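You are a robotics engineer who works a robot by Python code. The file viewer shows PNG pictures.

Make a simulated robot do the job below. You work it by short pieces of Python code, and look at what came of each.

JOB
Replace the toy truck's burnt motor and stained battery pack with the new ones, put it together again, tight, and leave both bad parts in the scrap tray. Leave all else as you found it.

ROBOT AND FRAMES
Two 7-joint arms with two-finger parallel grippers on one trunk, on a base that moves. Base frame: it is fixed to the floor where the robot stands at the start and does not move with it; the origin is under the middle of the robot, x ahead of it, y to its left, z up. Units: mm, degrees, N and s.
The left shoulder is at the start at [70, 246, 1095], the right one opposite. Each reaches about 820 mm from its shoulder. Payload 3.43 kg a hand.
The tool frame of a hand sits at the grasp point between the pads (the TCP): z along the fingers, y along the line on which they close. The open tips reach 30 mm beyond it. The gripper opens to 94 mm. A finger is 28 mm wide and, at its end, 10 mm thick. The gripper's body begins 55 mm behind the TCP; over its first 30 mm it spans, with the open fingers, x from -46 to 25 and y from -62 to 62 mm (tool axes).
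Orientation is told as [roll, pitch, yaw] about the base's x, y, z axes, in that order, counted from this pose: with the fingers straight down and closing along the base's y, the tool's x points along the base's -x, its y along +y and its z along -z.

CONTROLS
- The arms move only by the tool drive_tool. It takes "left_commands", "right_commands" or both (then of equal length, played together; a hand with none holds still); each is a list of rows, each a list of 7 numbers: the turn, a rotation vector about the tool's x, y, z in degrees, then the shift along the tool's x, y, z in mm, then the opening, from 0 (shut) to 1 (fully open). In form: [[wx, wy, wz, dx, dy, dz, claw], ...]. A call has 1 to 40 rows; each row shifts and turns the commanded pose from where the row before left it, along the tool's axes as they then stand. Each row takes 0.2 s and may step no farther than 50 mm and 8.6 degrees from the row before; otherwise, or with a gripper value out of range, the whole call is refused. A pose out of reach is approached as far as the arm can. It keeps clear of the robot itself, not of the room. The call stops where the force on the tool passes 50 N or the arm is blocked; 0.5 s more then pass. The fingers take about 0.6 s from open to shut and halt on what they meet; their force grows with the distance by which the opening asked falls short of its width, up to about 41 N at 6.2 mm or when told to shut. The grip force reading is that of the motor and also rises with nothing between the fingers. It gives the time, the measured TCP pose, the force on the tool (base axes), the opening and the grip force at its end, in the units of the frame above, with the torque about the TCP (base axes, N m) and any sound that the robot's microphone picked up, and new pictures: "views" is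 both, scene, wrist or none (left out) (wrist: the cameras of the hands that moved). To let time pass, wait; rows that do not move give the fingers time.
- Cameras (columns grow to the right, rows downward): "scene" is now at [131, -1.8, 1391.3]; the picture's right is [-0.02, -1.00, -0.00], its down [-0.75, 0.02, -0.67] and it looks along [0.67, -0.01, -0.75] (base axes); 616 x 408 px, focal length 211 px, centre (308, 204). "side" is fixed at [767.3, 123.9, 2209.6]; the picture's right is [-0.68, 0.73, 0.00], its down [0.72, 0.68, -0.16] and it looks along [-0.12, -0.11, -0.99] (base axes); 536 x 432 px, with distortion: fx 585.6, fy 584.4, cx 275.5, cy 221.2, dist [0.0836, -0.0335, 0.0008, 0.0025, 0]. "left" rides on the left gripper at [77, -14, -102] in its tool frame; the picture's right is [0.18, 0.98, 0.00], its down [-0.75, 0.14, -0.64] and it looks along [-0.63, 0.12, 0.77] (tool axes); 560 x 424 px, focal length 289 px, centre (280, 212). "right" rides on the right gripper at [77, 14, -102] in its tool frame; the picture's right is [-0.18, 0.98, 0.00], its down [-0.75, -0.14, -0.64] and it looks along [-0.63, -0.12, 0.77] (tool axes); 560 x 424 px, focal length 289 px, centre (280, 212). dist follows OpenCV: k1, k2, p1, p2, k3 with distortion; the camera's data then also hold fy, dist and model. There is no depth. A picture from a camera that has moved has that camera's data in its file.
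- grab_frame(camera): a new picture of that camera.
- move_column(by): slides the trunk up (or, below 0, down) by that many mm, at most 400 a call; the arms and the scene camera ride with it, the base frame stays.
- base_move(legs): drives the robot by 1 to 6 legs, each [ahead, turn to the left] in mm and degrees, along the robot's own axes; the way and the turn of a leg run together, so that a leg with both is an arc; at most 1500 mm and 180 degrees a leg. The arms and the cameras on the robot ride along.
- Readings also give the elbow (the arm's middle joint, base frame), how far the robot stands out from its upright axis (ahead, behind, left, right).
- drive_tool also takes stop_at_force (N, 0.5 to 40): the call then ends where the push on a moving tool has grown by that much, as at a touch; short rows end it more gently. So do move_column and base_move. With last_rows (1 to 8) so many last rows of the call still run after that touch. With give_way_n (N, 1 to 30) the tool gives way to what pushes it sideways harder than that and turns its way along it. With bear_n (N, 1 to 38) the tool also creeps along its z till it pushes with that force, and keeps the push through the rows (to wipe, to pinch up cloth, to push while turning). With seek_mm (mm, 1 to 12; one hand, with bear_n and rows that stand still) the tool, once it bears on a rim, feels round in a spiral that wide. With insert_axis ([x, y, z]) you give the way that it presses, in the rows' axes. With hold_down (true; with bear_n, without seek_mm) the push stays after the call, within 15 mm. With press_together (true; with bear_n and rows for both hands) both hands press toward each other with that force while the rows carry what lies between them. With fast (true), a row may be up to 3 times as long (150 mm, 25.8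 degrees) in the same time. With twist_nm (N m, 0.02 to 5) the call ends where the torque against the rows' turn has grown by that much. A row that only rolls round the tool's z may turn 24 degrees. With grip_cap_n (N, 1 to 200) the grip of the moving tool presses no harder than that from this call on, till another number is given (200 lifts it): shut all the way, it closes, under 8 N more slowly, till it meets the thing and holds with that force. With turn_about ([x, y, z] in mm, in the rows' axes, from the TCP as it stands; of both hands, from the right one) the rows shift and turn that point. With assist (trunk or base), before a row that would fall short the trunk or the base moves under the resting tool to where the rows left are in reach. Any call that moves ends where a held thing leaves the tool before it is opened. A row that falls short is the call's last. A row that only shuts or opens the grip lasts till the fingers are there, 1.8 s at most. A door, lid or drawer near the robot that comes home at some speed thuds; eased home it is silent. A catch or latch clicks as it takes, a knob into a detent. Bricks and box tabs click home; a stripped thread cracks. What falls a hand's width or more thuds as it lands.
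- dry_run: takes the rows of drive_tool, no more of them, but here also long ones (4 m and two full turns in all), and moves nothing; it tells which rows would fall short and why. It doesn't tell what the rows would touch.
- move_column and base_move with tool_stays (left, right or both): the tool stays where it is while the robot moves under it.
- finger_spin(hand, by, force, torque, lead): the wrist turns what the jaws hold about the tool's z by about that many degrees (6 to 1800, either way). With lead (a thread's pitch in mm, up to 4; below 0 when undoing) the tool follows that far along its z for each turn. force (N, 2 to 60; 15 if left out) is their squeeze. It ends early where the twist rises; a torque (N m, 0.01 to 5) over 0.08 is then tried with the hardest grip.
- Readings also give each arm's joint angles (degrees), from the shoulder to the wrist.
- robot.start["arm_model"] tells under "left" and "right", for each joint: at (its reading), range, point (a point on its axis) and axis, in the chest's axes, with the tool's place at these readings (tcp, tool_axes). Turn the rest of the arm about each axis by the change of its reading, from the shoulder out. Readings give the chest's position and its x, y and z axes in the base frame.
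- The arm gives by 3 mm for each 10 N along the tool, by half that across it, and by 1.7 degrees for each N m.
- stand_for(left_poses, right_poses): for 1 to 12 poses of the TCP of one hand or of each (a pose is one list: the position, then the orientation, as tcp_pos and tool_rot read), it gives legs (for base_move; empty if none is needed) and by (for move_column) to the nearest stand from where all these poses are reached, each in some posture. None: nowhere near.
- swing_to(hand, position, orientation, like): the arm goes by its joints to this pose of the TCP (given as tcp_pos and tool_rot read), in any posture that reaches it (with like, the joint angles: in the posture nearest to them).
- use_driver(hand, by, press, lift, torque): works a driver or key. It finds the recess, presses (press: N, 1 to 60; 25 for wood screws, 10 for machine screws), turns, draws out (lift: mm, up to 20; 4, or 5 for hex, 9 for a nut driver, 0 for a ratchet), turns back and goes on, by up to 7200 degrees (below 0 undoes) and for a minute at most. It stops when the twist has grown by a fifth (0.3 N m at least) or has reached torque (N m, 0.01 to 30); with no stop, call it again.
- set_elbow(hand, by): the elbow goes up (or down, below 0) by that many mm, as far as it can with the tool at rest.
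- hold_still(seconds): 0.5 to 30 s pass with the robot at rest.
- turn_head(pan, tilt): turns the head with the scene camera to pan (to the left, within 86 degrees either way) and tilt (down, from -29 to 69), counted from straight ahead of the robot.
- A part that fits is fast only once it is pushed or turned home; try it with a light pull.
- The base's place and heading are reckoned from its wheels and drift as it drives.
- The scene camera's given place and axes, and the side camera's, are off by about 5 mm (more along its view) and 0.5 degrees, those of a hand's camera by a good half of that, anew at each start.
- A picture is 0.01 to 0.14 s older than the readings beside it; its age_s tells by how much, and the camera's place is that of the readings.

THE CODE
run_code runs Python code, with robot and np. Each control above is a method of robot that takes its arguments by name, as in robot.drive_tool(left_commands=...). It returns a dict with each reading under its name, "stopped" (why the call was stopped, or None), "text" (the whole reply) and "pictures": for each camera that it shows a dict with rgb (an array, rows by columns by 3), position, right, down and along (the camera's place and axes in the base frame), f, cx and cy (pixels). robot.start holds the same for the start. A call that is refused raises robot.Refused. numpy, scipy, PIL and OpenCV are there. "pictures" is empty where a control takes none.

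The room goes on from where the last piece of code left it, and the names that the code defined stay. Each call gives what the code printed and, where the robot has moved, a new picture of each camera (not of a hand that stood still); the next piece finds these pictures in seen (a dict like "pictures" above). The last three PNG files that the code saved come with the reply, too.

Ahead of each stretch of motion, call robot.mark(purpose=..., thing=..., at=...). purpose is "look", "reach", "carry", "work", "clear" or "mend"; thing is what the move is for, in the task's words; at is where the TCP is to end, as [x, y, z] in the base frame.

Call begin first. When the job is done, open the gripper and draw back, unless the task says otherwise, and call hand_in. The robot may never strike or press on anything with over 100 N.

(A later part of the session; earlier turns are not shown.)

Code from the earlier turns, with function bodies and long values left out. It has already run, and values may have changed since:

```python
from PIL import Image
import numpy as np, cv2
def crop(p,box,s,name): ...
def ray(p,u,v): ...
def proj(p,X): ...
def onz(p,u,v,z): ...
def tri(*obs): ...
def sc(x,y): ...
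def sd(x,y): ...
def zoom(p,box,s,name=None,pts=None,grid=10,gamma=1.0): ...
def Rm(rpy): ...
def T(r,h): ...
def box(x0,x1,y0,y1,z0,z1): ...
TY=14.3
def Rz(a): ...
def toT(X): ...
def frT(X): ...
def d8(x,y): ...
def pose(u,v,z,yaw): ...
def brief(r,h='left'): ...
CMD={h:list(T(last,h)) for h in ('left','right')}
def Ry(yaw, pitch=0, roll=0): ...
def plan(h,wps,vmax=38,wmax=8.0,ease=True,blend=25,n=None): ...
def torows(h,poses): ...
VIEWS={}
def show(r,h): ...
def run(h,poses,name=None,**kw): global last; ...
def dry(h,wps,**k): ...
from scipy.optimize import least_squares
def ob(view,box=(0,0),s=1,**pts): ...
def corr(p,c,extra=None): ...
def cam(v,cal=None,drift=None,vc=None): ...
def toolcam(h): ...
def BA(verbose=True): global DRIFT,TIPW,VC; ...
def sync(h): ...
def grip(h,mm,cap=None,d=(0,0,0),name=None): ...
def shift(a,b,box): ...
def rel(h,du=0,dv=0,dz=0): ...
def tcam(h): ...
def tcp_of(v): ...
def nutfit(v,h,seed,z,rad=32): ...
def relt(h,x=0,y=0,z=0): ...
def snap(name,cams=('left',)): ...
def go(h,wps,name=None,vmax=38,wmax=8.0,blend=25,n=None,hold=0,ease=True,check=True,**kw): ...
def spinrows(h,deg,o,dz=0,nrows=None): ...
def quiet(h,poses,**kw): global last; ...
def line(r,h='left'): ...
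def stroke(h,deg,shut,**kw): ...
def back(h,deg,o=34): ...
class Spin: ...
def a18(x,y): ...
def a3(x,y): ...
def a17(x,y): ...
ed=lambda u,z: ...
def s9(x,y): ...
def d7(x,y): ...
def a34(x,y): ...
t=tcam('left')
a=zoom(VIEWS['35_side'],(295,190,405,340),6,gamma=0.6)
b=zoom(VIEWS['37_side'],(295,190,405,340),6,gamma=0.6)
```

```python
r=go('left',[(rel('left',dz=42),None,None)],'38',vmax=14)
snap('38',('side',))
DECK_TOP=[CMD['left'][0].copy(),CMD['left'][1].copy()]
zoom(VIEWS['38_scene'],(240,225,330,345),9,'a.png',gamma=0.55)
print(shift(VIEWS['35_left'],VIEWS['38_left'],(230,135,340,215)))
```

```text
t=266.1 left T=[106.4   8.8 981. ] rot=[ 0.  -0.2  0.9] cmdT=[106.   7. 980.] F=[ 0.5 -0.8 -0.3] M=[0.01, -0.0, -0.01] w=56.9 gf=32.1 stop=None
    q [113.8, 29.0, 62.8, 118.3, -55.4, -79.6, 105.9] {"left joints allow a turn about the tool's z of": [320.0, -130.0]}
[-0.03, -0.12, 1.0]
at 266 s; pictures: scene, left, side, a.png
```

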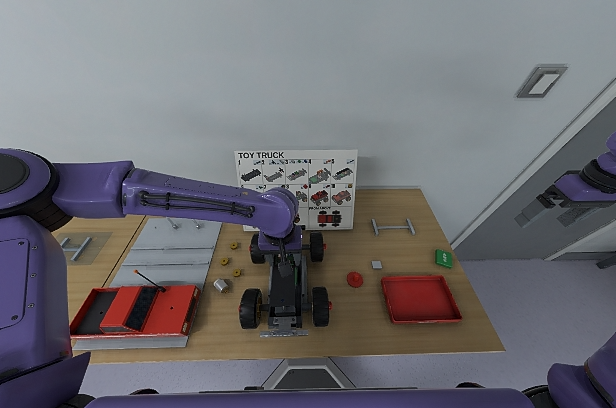

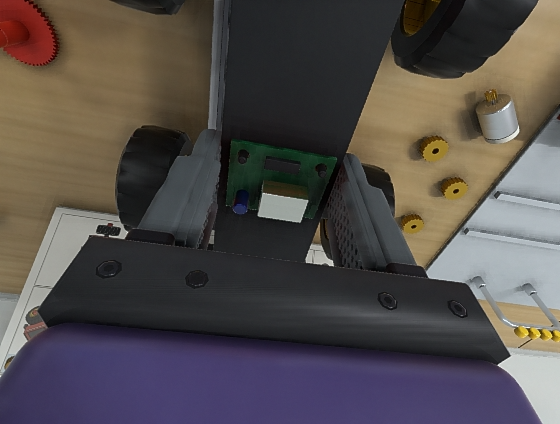

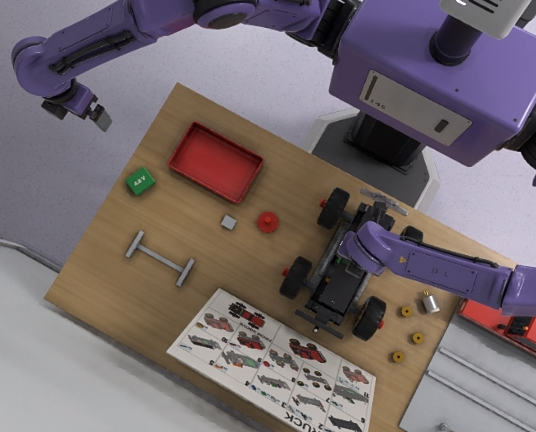

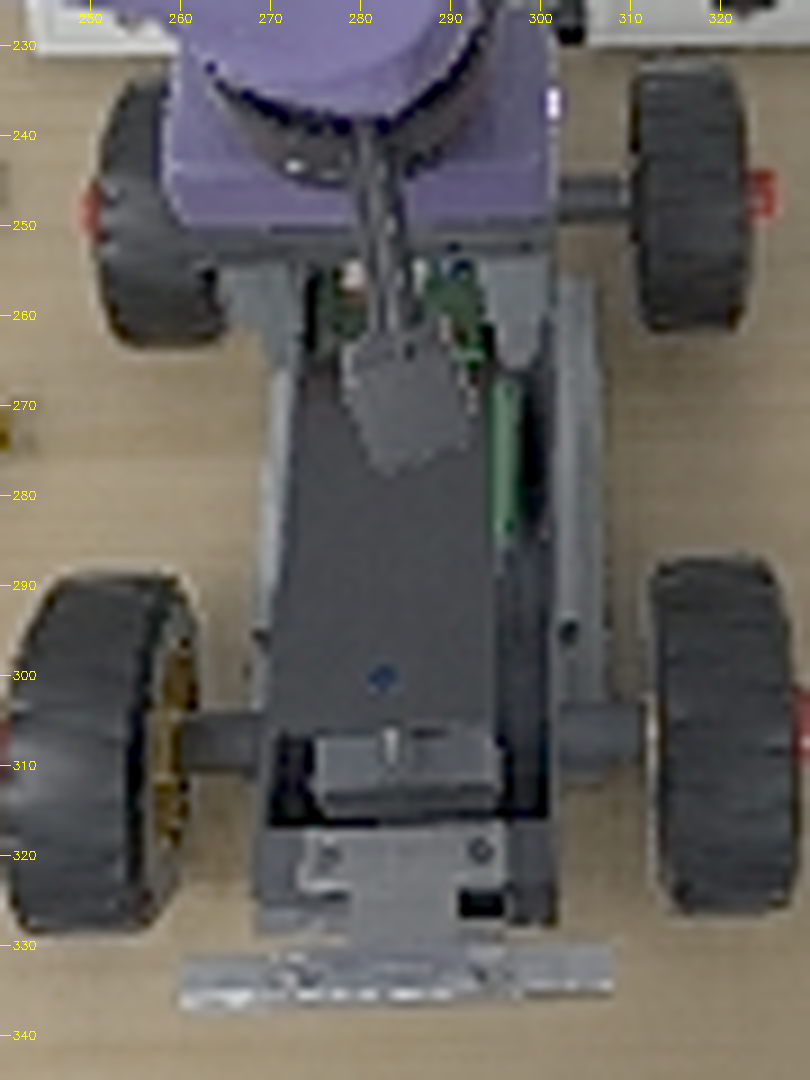

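```python
robot.mark(purpose='carry',thing='deck',at=list(frT([212,317,835])))
wp=[(frT([125,110,988]),None,None),(frT([205,290,935]),None,None),(frT([212,317,885]),None,None),(frT([212,317,852]),None,None)]
r=go('left',wp,'39',vmax=34,blend=20)
zoom(VIEWS['39_scene'],(230,215,345,345),9,'a.png',gamma=0.55)
snap('39',('side',))
zoom(VIEWS['39_side'],(275,180,430,345),7,'b.png',gamma=0.55)
```

```text
t=269.4 left T=[211.7 319.  851.9] rot=[-0.1 -0.3  1. ] cmdT=[212. 317. 852.] F=[ 0.2 -0.1 -0.2] M=[0.02, 0.03, -0.01] w=56.9 gf=32.4 stop=None
    q [99.0, 61.9, 52.7, 93.9, -67.8, -70.9, 50.9] {"left joints allow a turn about the tool's z of": [220.0, -210.0]}
at 269 s; pictures: scene, left, side, a.png, b.png
```

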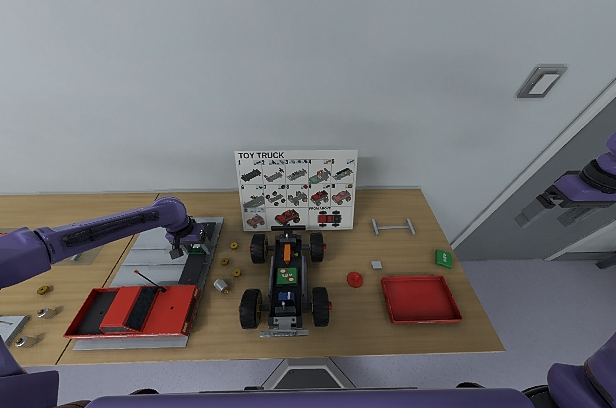

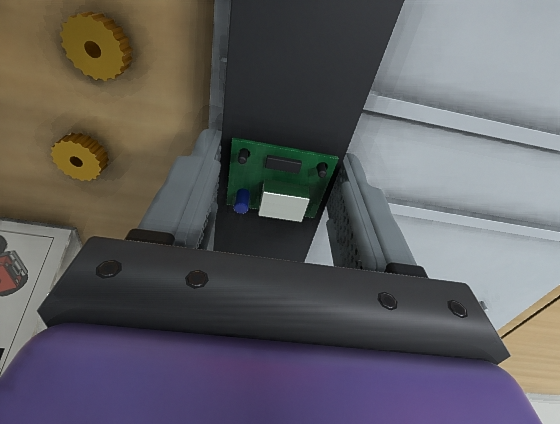

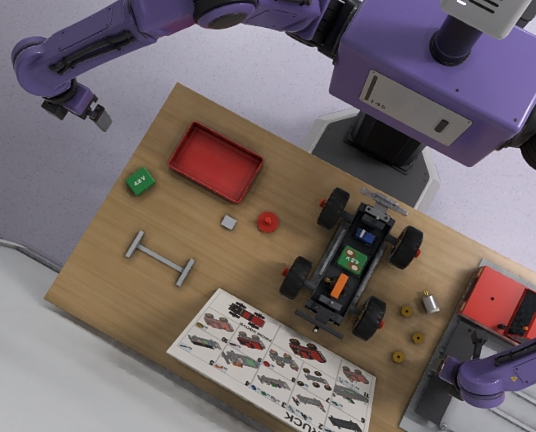

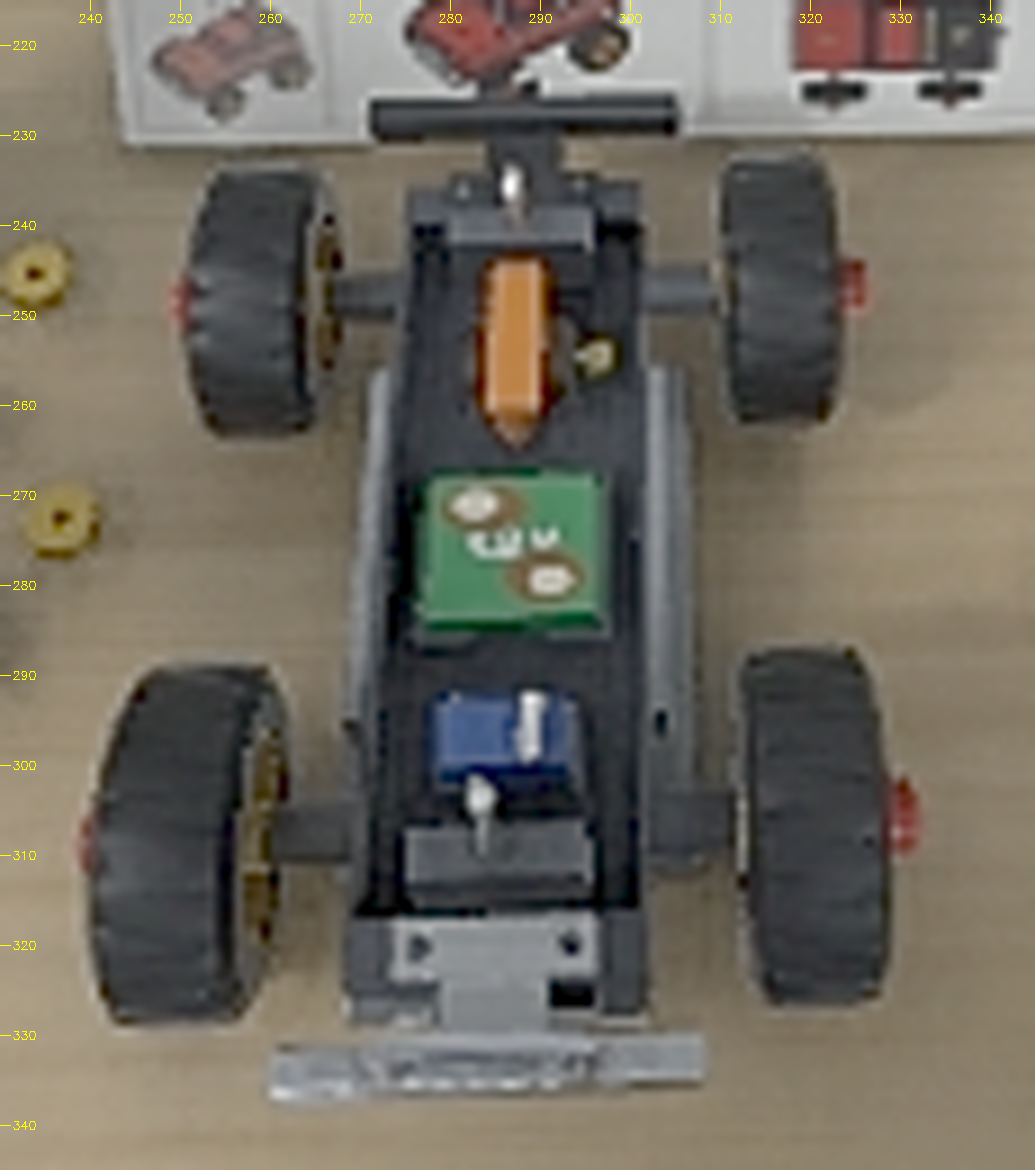

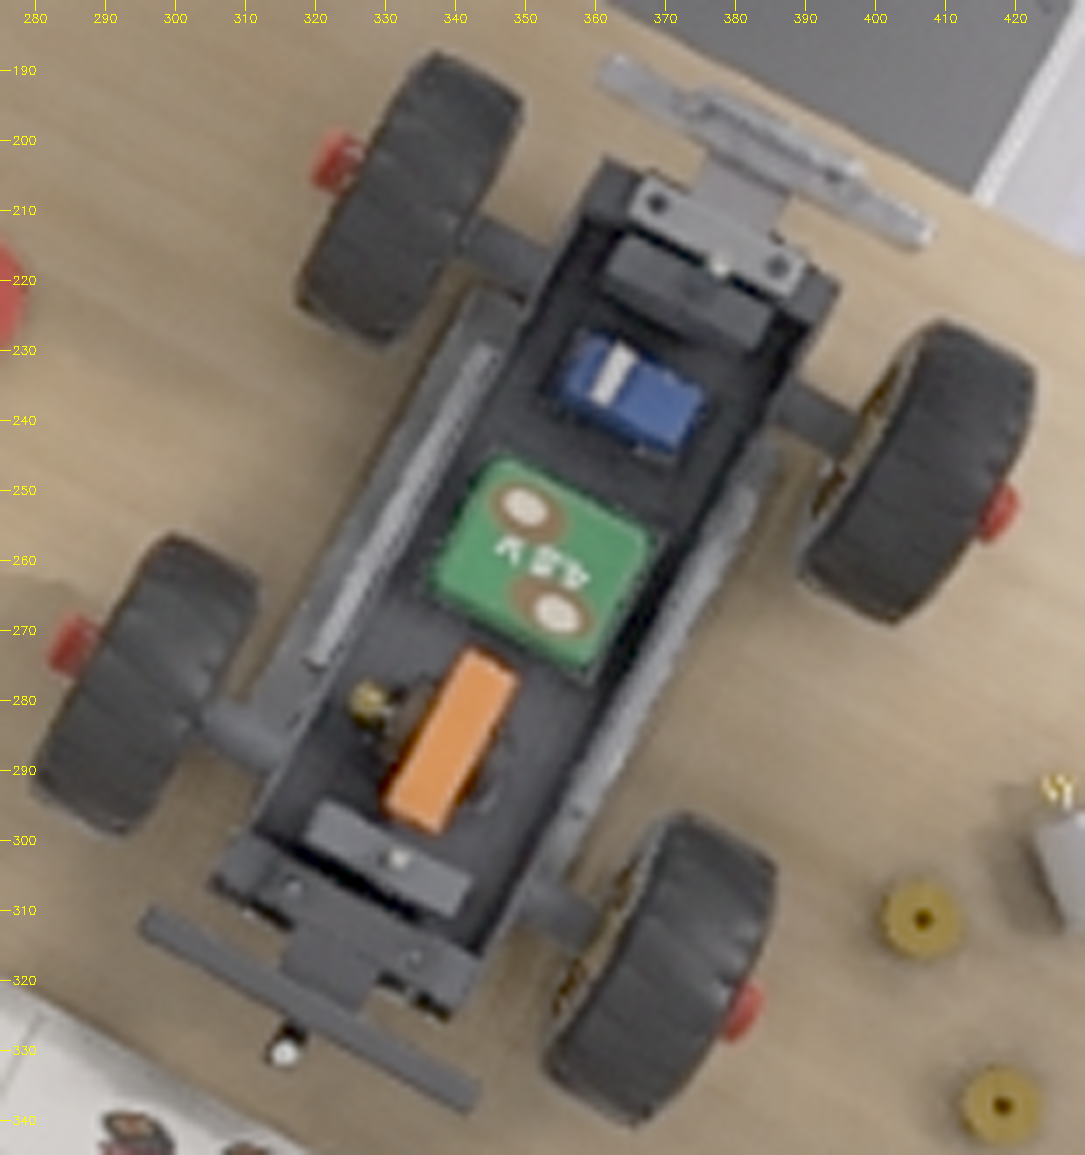

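```python
r=go('left',[(rel('left',du=-1,dz=-24),None,None)],'40',n=8,ease=False,stop_at_force=2.5)
print(shift(VIEWS['35_left'],VIEWS['40_left'],(230,135,340,215)))
cs,cd=cam('39_scene'),cam('39_side')
for n,o in dict(batFR=[s9(600,619),d7(499,455)],batFL=[s9(425,624),d7(654,536)],batRL=[s9(430,478),d7(587,666)],batRR=[s9(598,472),d7(432,588)],
   clFR=[s9(541,412),d7(470,648)],clFL=[s9(490,414),d7(519,675)],clRL=[s9(494,260),d7(437,835)],clRR=[s9(541,259),d7(385,805)],pin=[s9(597,356),d7(368,700)],
   blkR1=[s9(594,243),d7(325,800)],blkR2=[s9(449,246),d7(471,879)],servo=[s9(530,725),d7(614,373)]).items():
    X,e=tri(*o);print(n,toT(X),e)
zoom(VIEWS['40_scene'],(130,205,260,300),9,'a.png',gamma=0.6)
```

```text
t=271.5 left T=[211.6 318.9 836.1] rot=[-0.  -0.1  0.9] cmdT=[211.6 318.9 836.1] F=[-0.1 -0.8  0.1] M=[0.02, 0.03, -0.01] w=56.9 gf=32.1 stop=stopped in row 8 (left hand): the force on the tool changed by as much as was asked; the commanded pose now lies on the row's line, as far along as the tool got
    q [97.6, 60.9, 52.2, 92.9, -68.6, -68.9, 50.2] {"left joints allow a turn about the tool's z of": [220.0, -210.0], 'stopped in row 8 (left hand)': "the force on the tool changed by as much as was asked; the commanded pose now lies on the row's line, as far along as the tool got"}
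[1.21, -1.75, 0.98]
batFR [ 76.4 -20.5 861.8] [0.4 0.4]
batFL [ 75.4  36.2 863.3] [0.3 0.3]
batRL [124.1  37.4 866.1] [0.2 0.2]
batRR [126.2 -19.1 863.7] [0.5 0.5]
clFR [139.6  -0.3 882.3] [0.5 0.5]
clFL [139.4  17.3 881.8] [0.7 0.7]
clRL [197.6  18.5 884.9] [0.6 0.6]
clRR [197.4   0.6 885.3] [0.5 0.5]
pin [168.8 -19.1 865.9] [0.4 0.4]
blkR1 [205.2 -17.5 882.6] [0.3 0.3]
blkR2 [204.4  34.9 883.7] [0.2 0.2]
servo [ 37.3  -1.  880.5] [0.3 0.3]
at 272 s; pictures: scene, left, side, a.png
```

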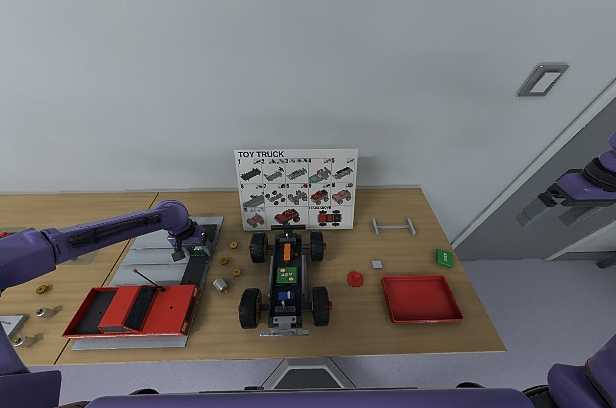

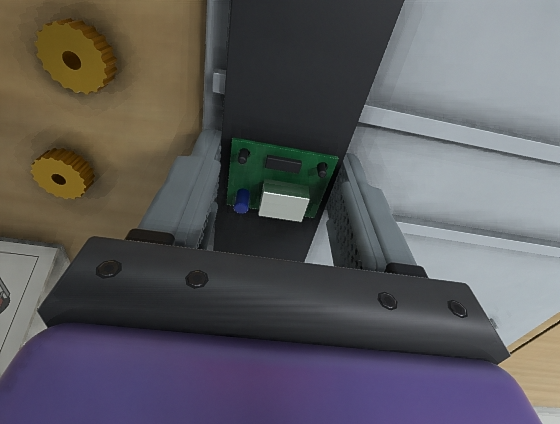

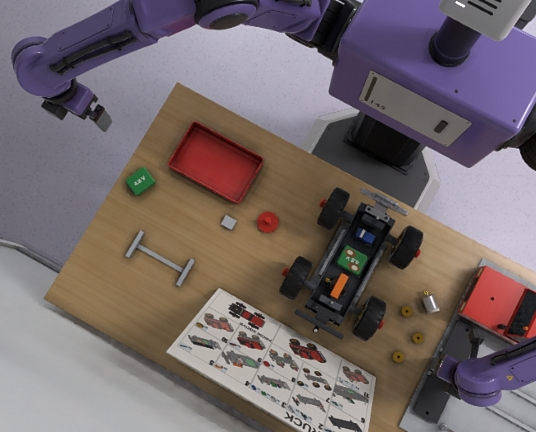

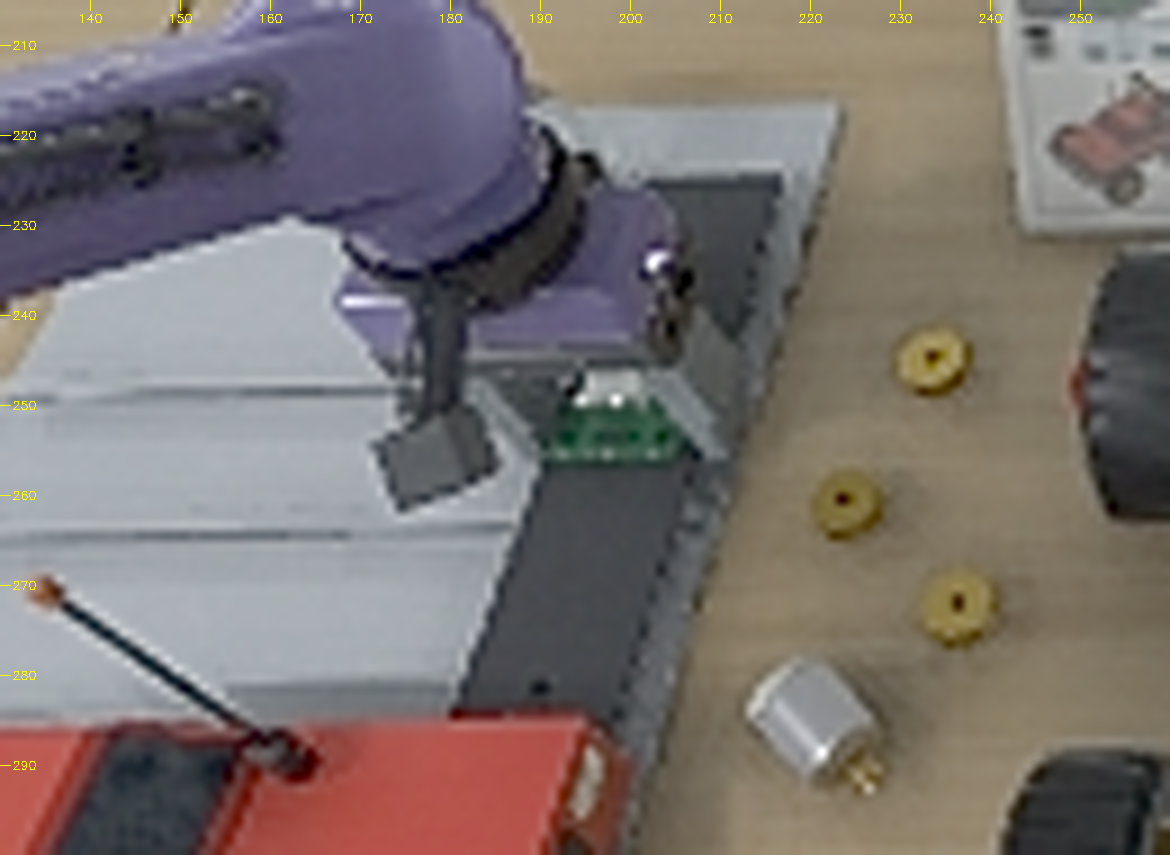

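```python
DECK_PARK=[CMD['left'][0].copy(),CMD['left'][1].copy()]
robot.mark(purpose='clear',thing='deck',at=list(rel('left',dz=60)))
r=grip('left',72,name='41')
robot.mark(purpose='reach',thing='motor clamp',at=list(frT([168,9,910])))
wp=[(rel('left',dz=60),None,None),(frT([185,170,990]),None,55),(frT([168,9.5,990]),Ry(1),44),(frT([168,9.5,948]),None,None)]
r=go('left',wp,'42',blend=20)
zoom(VIEWS['42_left'],(160,0,410,260),5,'a.png',gamma=0.55)
```

```text
t=272.1 left T=[211.8 318.8 836. ] rot=[-0.  -0.1  0.9] cmdT=[211.6 318.9 836.1] F=[ 0.   0.2 -0.6] M=[0.04, 0.02, -0.01] w=71.8 gf=0.0 stop=None
    q [97.6, 60.9, 52.2, 92.9, -68.6, -68.9, 50.2] {'left_mean force': [0.06, -0.16, 0.29], 'right_mean force': [0.01, 0.12, -0.36], "left joints allow a turn about the tool's z of": [220.0, -210.0]}
t=276.0 left T=[169.4   7.8 948.1] rot=[-0.2  0.   1.2] cmdT=[168.    9.5 948. ] F=[ 0.2  0.6 -0.7] M=[0.02, -0.0, -0.01] w=44.5 gf=0.0 stop=None
    q [109.0, 24.8, 60.5, 104.2, -55.3, -77.5, 95.5] {"left joints allow a turn about the tool's z of": [290.0, -130.0]}
at 276 s; pictures: scene, left, side, a.png
```

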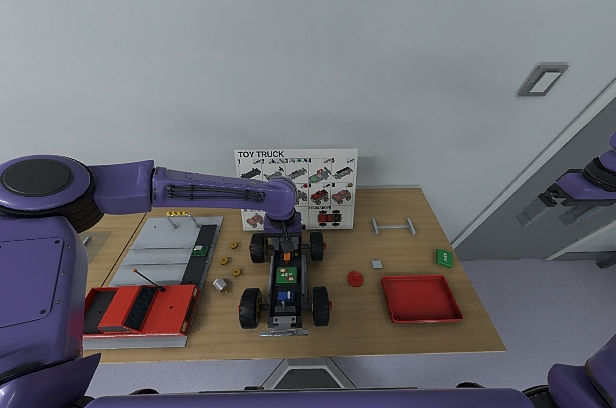

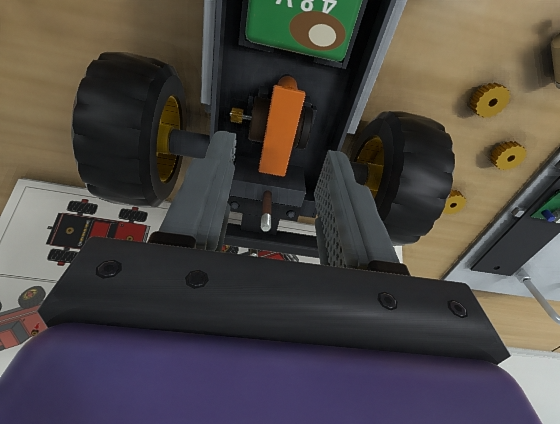

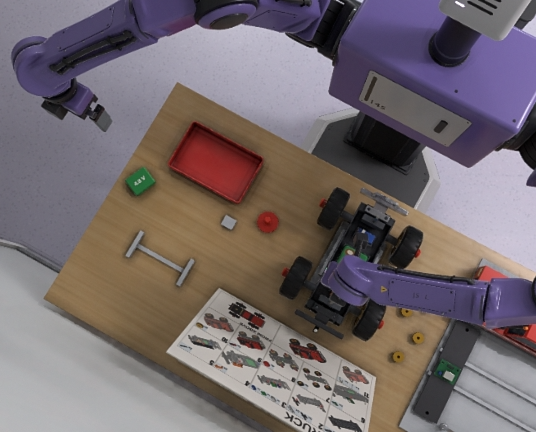

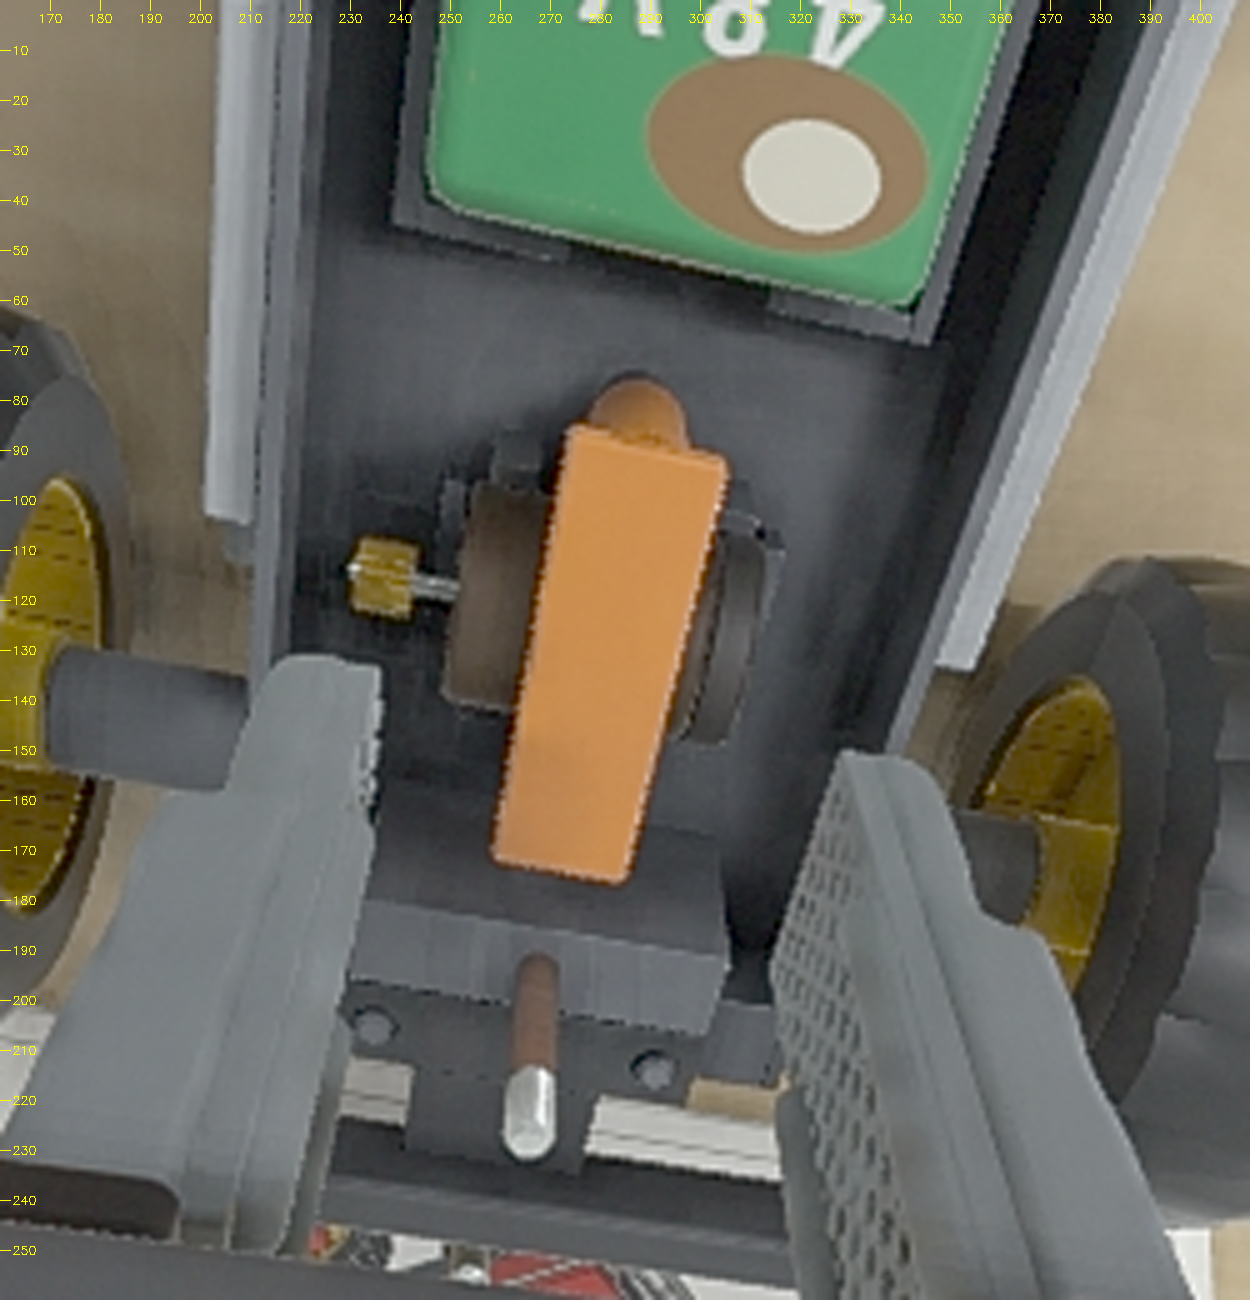

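```python
c42=cam('42_left')
def a42(x,y):return (c42,160+x/5,y/5)
for n,o in dict(clFR=[s9(541,412),d7(470,648),a42(568,423)],clFL=[s9(490,414),d7(519,675),a42(728,457)],clRL=[s9(494,260),d7(437,835),a42(627,885)],clRR=[s9(541,259),d7(385,805),a42(491,860)],
   pin=[s9(597,356),d7(368,700),a42(384,577)],blkR2=[s9(449,246),d7(471,879),a42(728,955)],rstud=[s9(511,176),d7(399,858),a42(529,1140)],batRR=[s9(598,472),d7(432,588),a42(430,200)],batRL=[s9(430,478),d7(587,666),a42(915,308)]).items():
    X,e=tri(*o);print(n,toT(X),e)
print(toT(tcp_of('42_left')[0]))
t=tcam('left')
for z in (62,64,66): print(z,[onz(t,160+x/5,y/5,z)[:2] for x,y in((568,423),(728,457),(627,885),(491,860))])
# new motor's size, from the close picture
zoom(VIEWS['24_left'],(110,0,270,150),7,'a.png',gamma=0.8)
zoom(VIEWS['16_left'],(370,30,480,110),10,'b.png',gamma=0.8)
zoom(VIEWS['34_left'],(460,70,550,160),10,'c.png',gamma=0.8)
```

```text
clFR [139.9  -0.6 883. ] [0.7 0.8 1. ]
clFL [139.9  17.2 882.4] [0.9 0.9 1. ]
clRL [197.6  18.4 884.1] [0.6 0.8 0.5]
clRR [197.3   0.2 884.5] [1. 0. 1.]
pin [168.8 -19.5 866.4] [0.7 0.1 0.7]
blkR2 [204.5  34.6 884.6] [0.5 0.5 0.7]
rstud [211.8   9.3 919.7] [1.4 0.3 1.2]
batRR [126.1 -19.4 864.2] [0.2 0.8 0.6]
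batRL [124.5  37.  865.6] [0.6 0.5 1. ]
[169.7   7.7 948.4]
62 [array([30. , -8.3]), array([29.8,  9.4]), array([-26.2,   9.6]), array([-25.8,  -8.7])]
64 [array([29.4, -8.2]), array([29.2,  9.7]), array([-27.5,   9.9]), array([-27. ,  -8.7])]
66 [array([28.8, -8.1]), array([28.6, 10. ]), array([-28.8,  10.2]), array([-28.3,  -8.6])]
at 276 s; pictures: a.png, b.png, c.png
```

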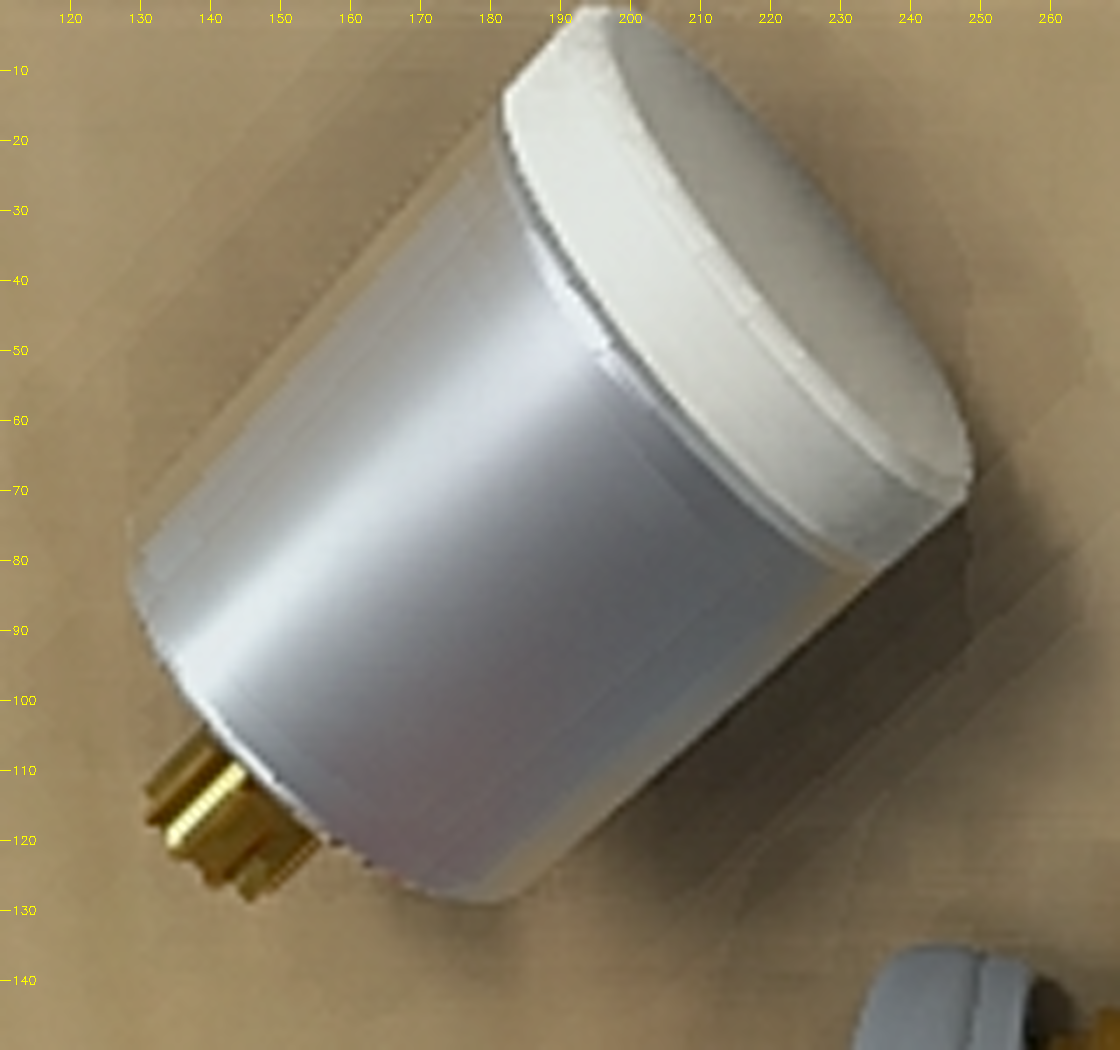

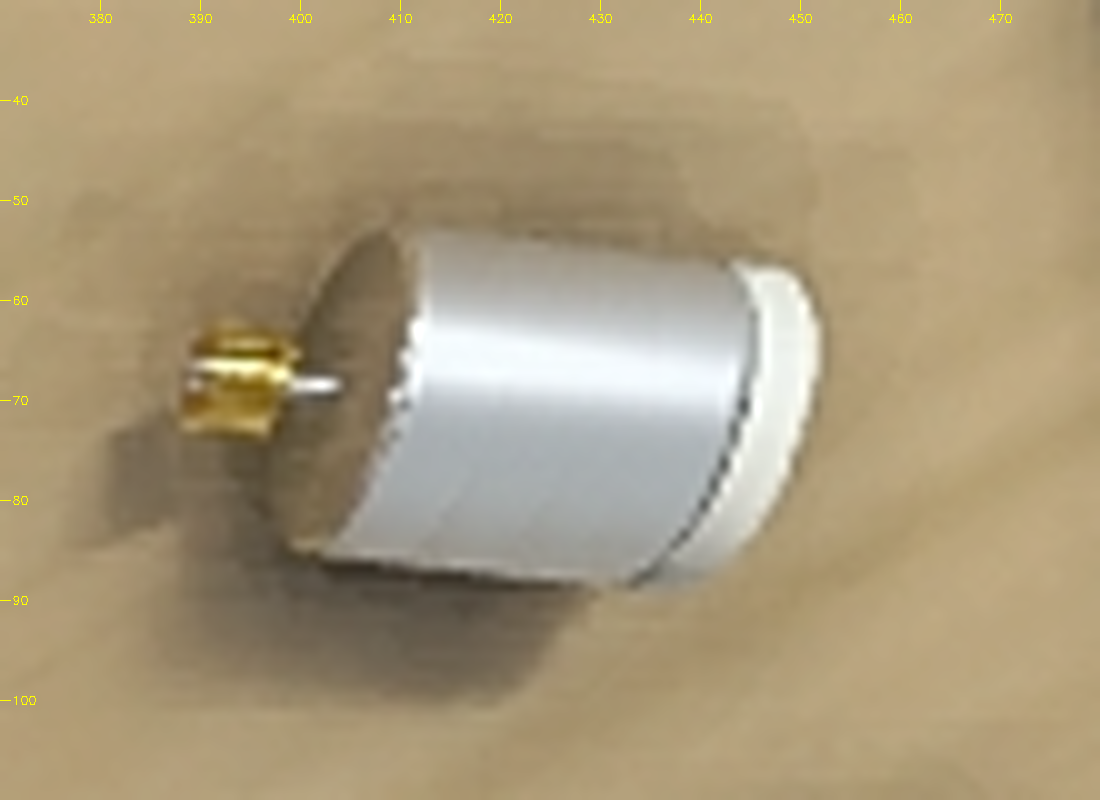

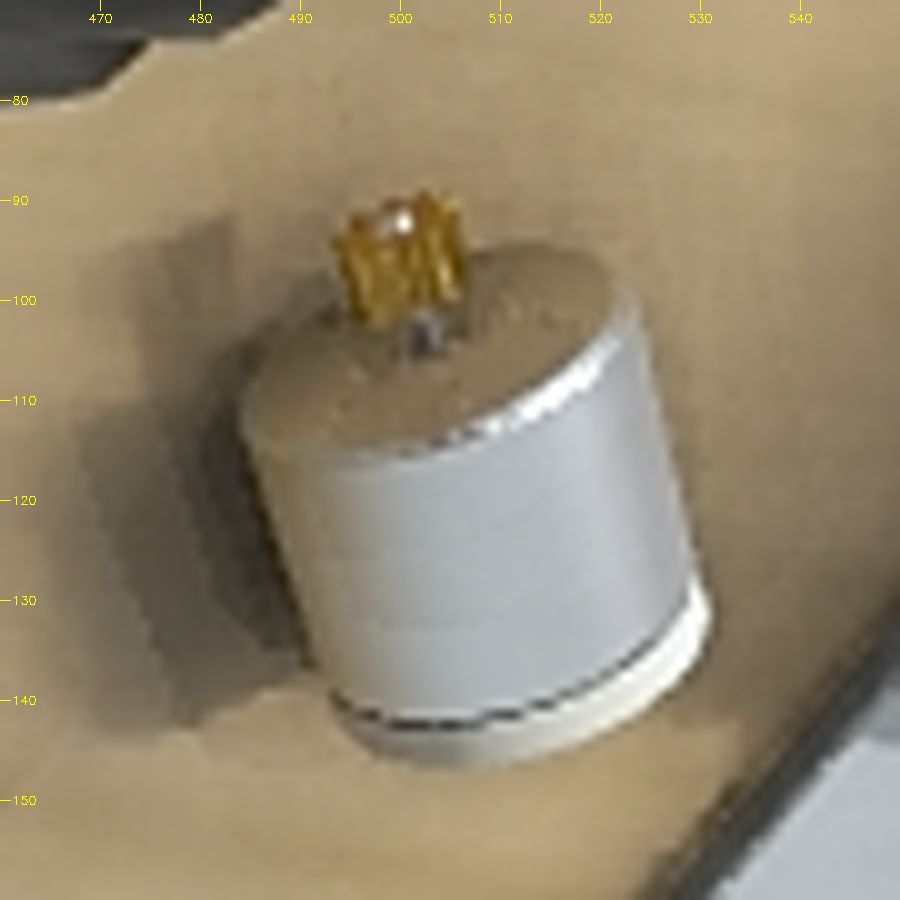

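```python
from scipy.spatial import ConvexHull
def cylpts(c,ang,r,L,n=40):
    a=Rz(TY+ang)[:,0];b=Rz(TY+ang)[:,1];th=np.linspace(0,2*np.pi,n,endpoint=False)
    ring=r*(np.outer(np.cos(th),b)+np.outer(np.sin(th),[0,0,1]))
    return np.vstack([c+ring+a*L/2,c+ring-a*L/2])
def hulld(P2,q):
    E=ConvexHull(P2).equations;return (np.array(q)@E[:,:2].T+E[:,2]).max(1)
MO={'24_left':[(110+x/7,y/7) for x,y in((503,95),(330,285),(140,530),(128,585),(160,660),(370,868),(480,903),(530,878),(700,722),(875,567),(966,497),(972,460),(930,350),(800,180),(660,35))],
    '16_left':[(370+x/10,30+y/10) for x,y in((420,230),(600,245),(770,266),(820,350),(790,490),(700,578),(600,588),(320,560),(272,480),(330,285))],
    '34_left':[(460+x/10,70+y/10) for x,y in((243,415),(285,570),(335,715),(480,768),(640,710),(712,620),(635,310),(560,245))]}
def f(x):
    P3=cylpts(frT([x[0],x[1],x[5]]),x[2],x[3],x[4])
    return np.concatenate([hulld(proj(cam(v),P3),q)/(1 if v=='24_left' else 1.5) for v,q in MO.items()]+[[(x[5]-x[3]-799.8)/0.5]])
s=least_squares(f,[92,222,45,15,38,815]);print(np.round(s.x,2).tolist(),np.round(s.fun,1))
MOT=s.x
print('pinion',toT(tri((cam('24_left'),110+230/7,812/7),(cam('16_left'),370+238/10,30+380/10),(cam('34_left'),460+40,70+25.5))[0]))
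q=[(160+x/5,y/5) for x,y in((478,488),(460,560),(445,670),(450,700),(500,712),(690,742),(725,740),(750,650),(765,545),(740,530),(520,492))]
def f2(x): return hulld(proj(c42,cylpts(frT(x[:3]),91,MOT[3],MOT[4])),q)
s2=least_squares(f2,[169,9,865]);print(s2.x,np.round(s2.fun,1))
zoom(VIEWS['42_left'],(220,60,340,190),9,'a.png',gamma=0.45,pts=proj(c42,cylpts(frT(s2.x),91,MOT[3],MOT[4],16)))
```

```text
[95.57, 219.52, 48.85, 13.37, 36.25, 812.94] [ 0.3  1.2 -1.1  0.  -0.2 -0.1 -0.3 -0.9 -1.  -0.5  0.9 -0.1  0.8 -0.3 -0.3 -1.  -0.7 -0.9 -0.9  0.1  0.5  1.8  1.7  1.7  0.8  0.1  0.6  0.5  0.2
  0.1  0.7  0.6  0.5 -0.5]
pinion [ 76.3 197.3 812.8]
[167.2   7.9 869.9] [-0.9  0.4  0.4 -0.1  0.5 -0.1  0.  -0.6  0.4  0.6 -0.4]
at 276 s; pictures: a.png
```

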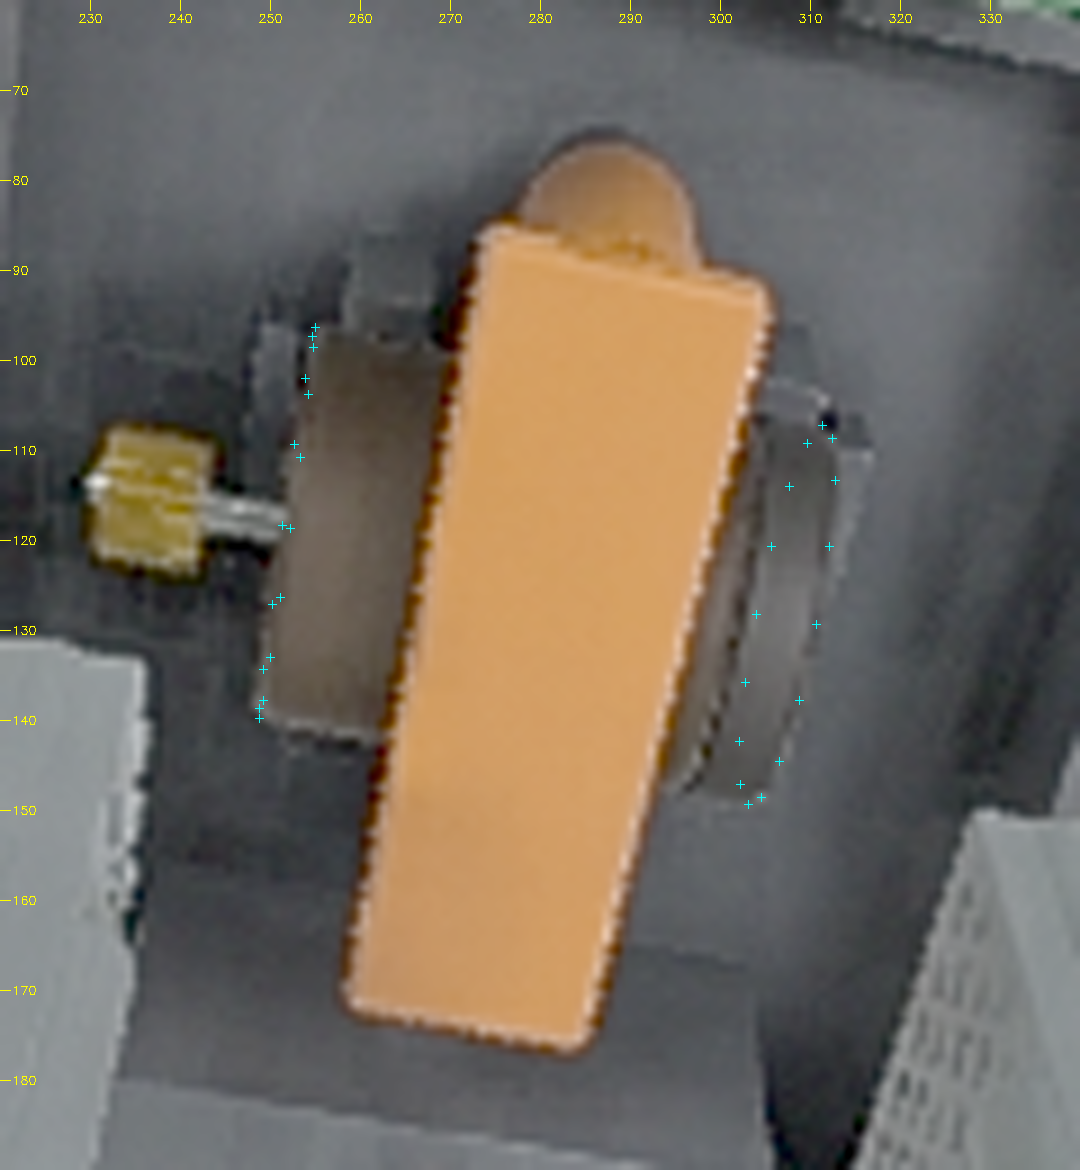

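```python
r=go('left',[(relt('left',0.9,0.7,32),None,25)],'43',vmax=14)
r=go('left',[(relt('left',0,0,9),None,None)],'44',n=9,ease=False,stop_at_force=2)
zoom(VIEWS['44_left'],(190,60,370,260),6,'a.png',gamma=0.55)
```

```text
t=277.7 left T=[168.5   8.5 916.6] rot=[-0.1  0.1  1.2] cmdT=[167.1  10.2 916. ] F=[0.1 0.2 0.1] M=[0.05, 0.03, -0.03] w=25.4 gf=0.2 stop=None
    q [106.2, 23.4, 58.1, 103.0, -59.3, -73.6, 94.9] {"left joints allow a turn about the tool's z of": [280.0, -130.0]}
t=279.8 left T=[169.6   9.3 912.3] rot=[0.  0.1 1.1] cmdT=[169.6   9.3 912.3] F=[0.3 0.1 0.6] M=[0.02, 0.01, 0.0] w=25.4 gf=0.0 stop=stopped in row 8 (left hand): the force on the tool changed by as much as was asked; the commanded pose now lies on the row's line, as far along as the tool got
    q [104.5, 23.6, 58.6, 102.7, -60.8, -73.8, 95.3] {"left joints allow a turn about the tool's z of": [280.0, -130.0], 'stopped in row 8 (left hand)': "the force on the tool changed by as much as was asked; the commanded pose now lies on the row's line, as far along as the tool got"}
at 280 s; pictures: scene, left, side, a.png
```

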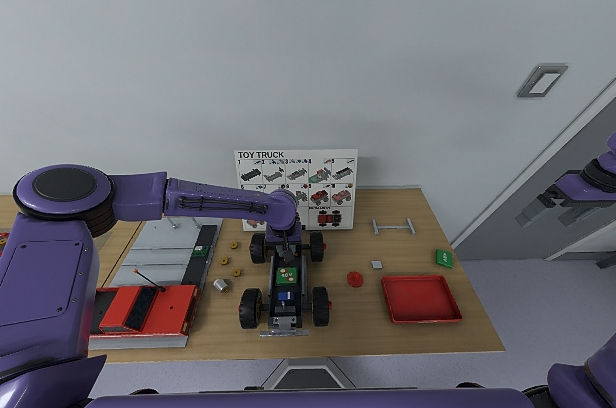

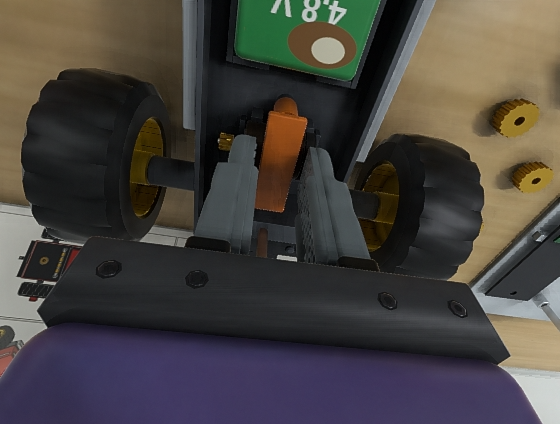

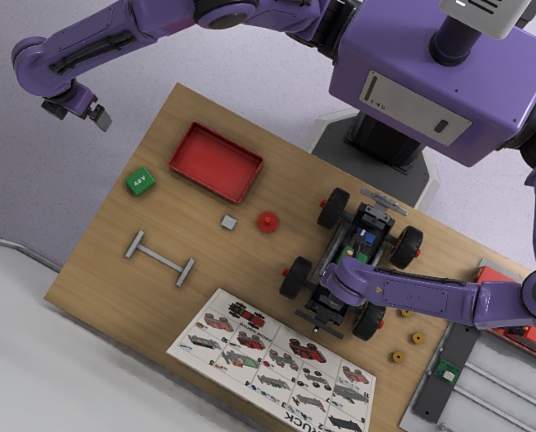

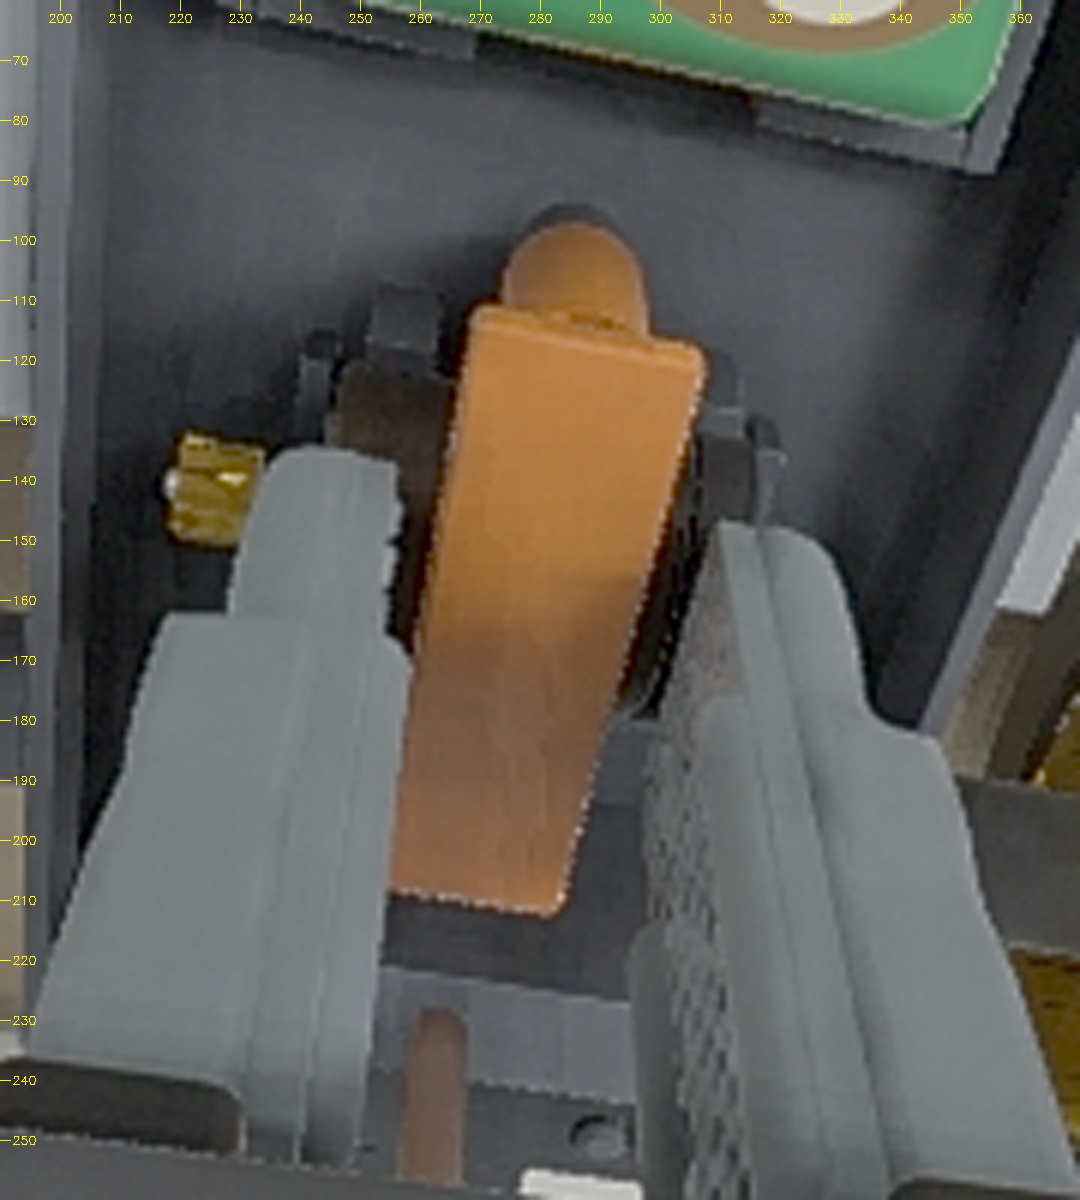

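```python
t=tcam('left')
for z in (25,27,29): print(z,[onz(t,190+x/6,60+y/6,z)[:2] for x,y in((472,308),(709,347),(565,918),(388,890))])
print(toT(tcp_of('44_left')[0]))
r=grip('left',0,cap=200,name='45')
CLAMP_GRIP=[CMD['left'][0].copy(),CMD['left'][1].copy()]
zoom(VIEWS['45_left'],(190,60,370,260),6,'a.png',gamma=0.55)
```

```text
25 [array([29.1, -9.8]), array([29.5,  7.9]), array([-26.8,   8.3]), array([-26.5,  -8.6])]
27 [array([28.3, -9.8]), array([28.7,  8.3]), array([-28.4,   8.7]), array([-28.1,  -8.5])]
29 [array([27.6, -9.7]), array([28. ,  8.6]), array([-30.,   9.]), array([-29.7,  -8.4])]
[169.6   9.7 910.2]
t=280.5 left T=[169.7   9.3 912.3] rot=[0.  0.1 1.1] cmdT=[169.6   9.3 912.3] F=[ 0.3 -0.3  0.8] M=[0.0, 0.0, -0.05] w=17.1 gf=40.7 stop=None
    q [104.5, 23.6, 58.6, 102.7, -60.8, -73.8, 95.3] {'left_mean force': [0.11, -0.12, 0.7], 'right_mean force': [0.05, -0.02, -0.05], "left joints allow a turn about the tool's z of": [280.0, -130.0], 'heard': 'pop'}
at 280 s; pictures: scene, left, side, a.png
```

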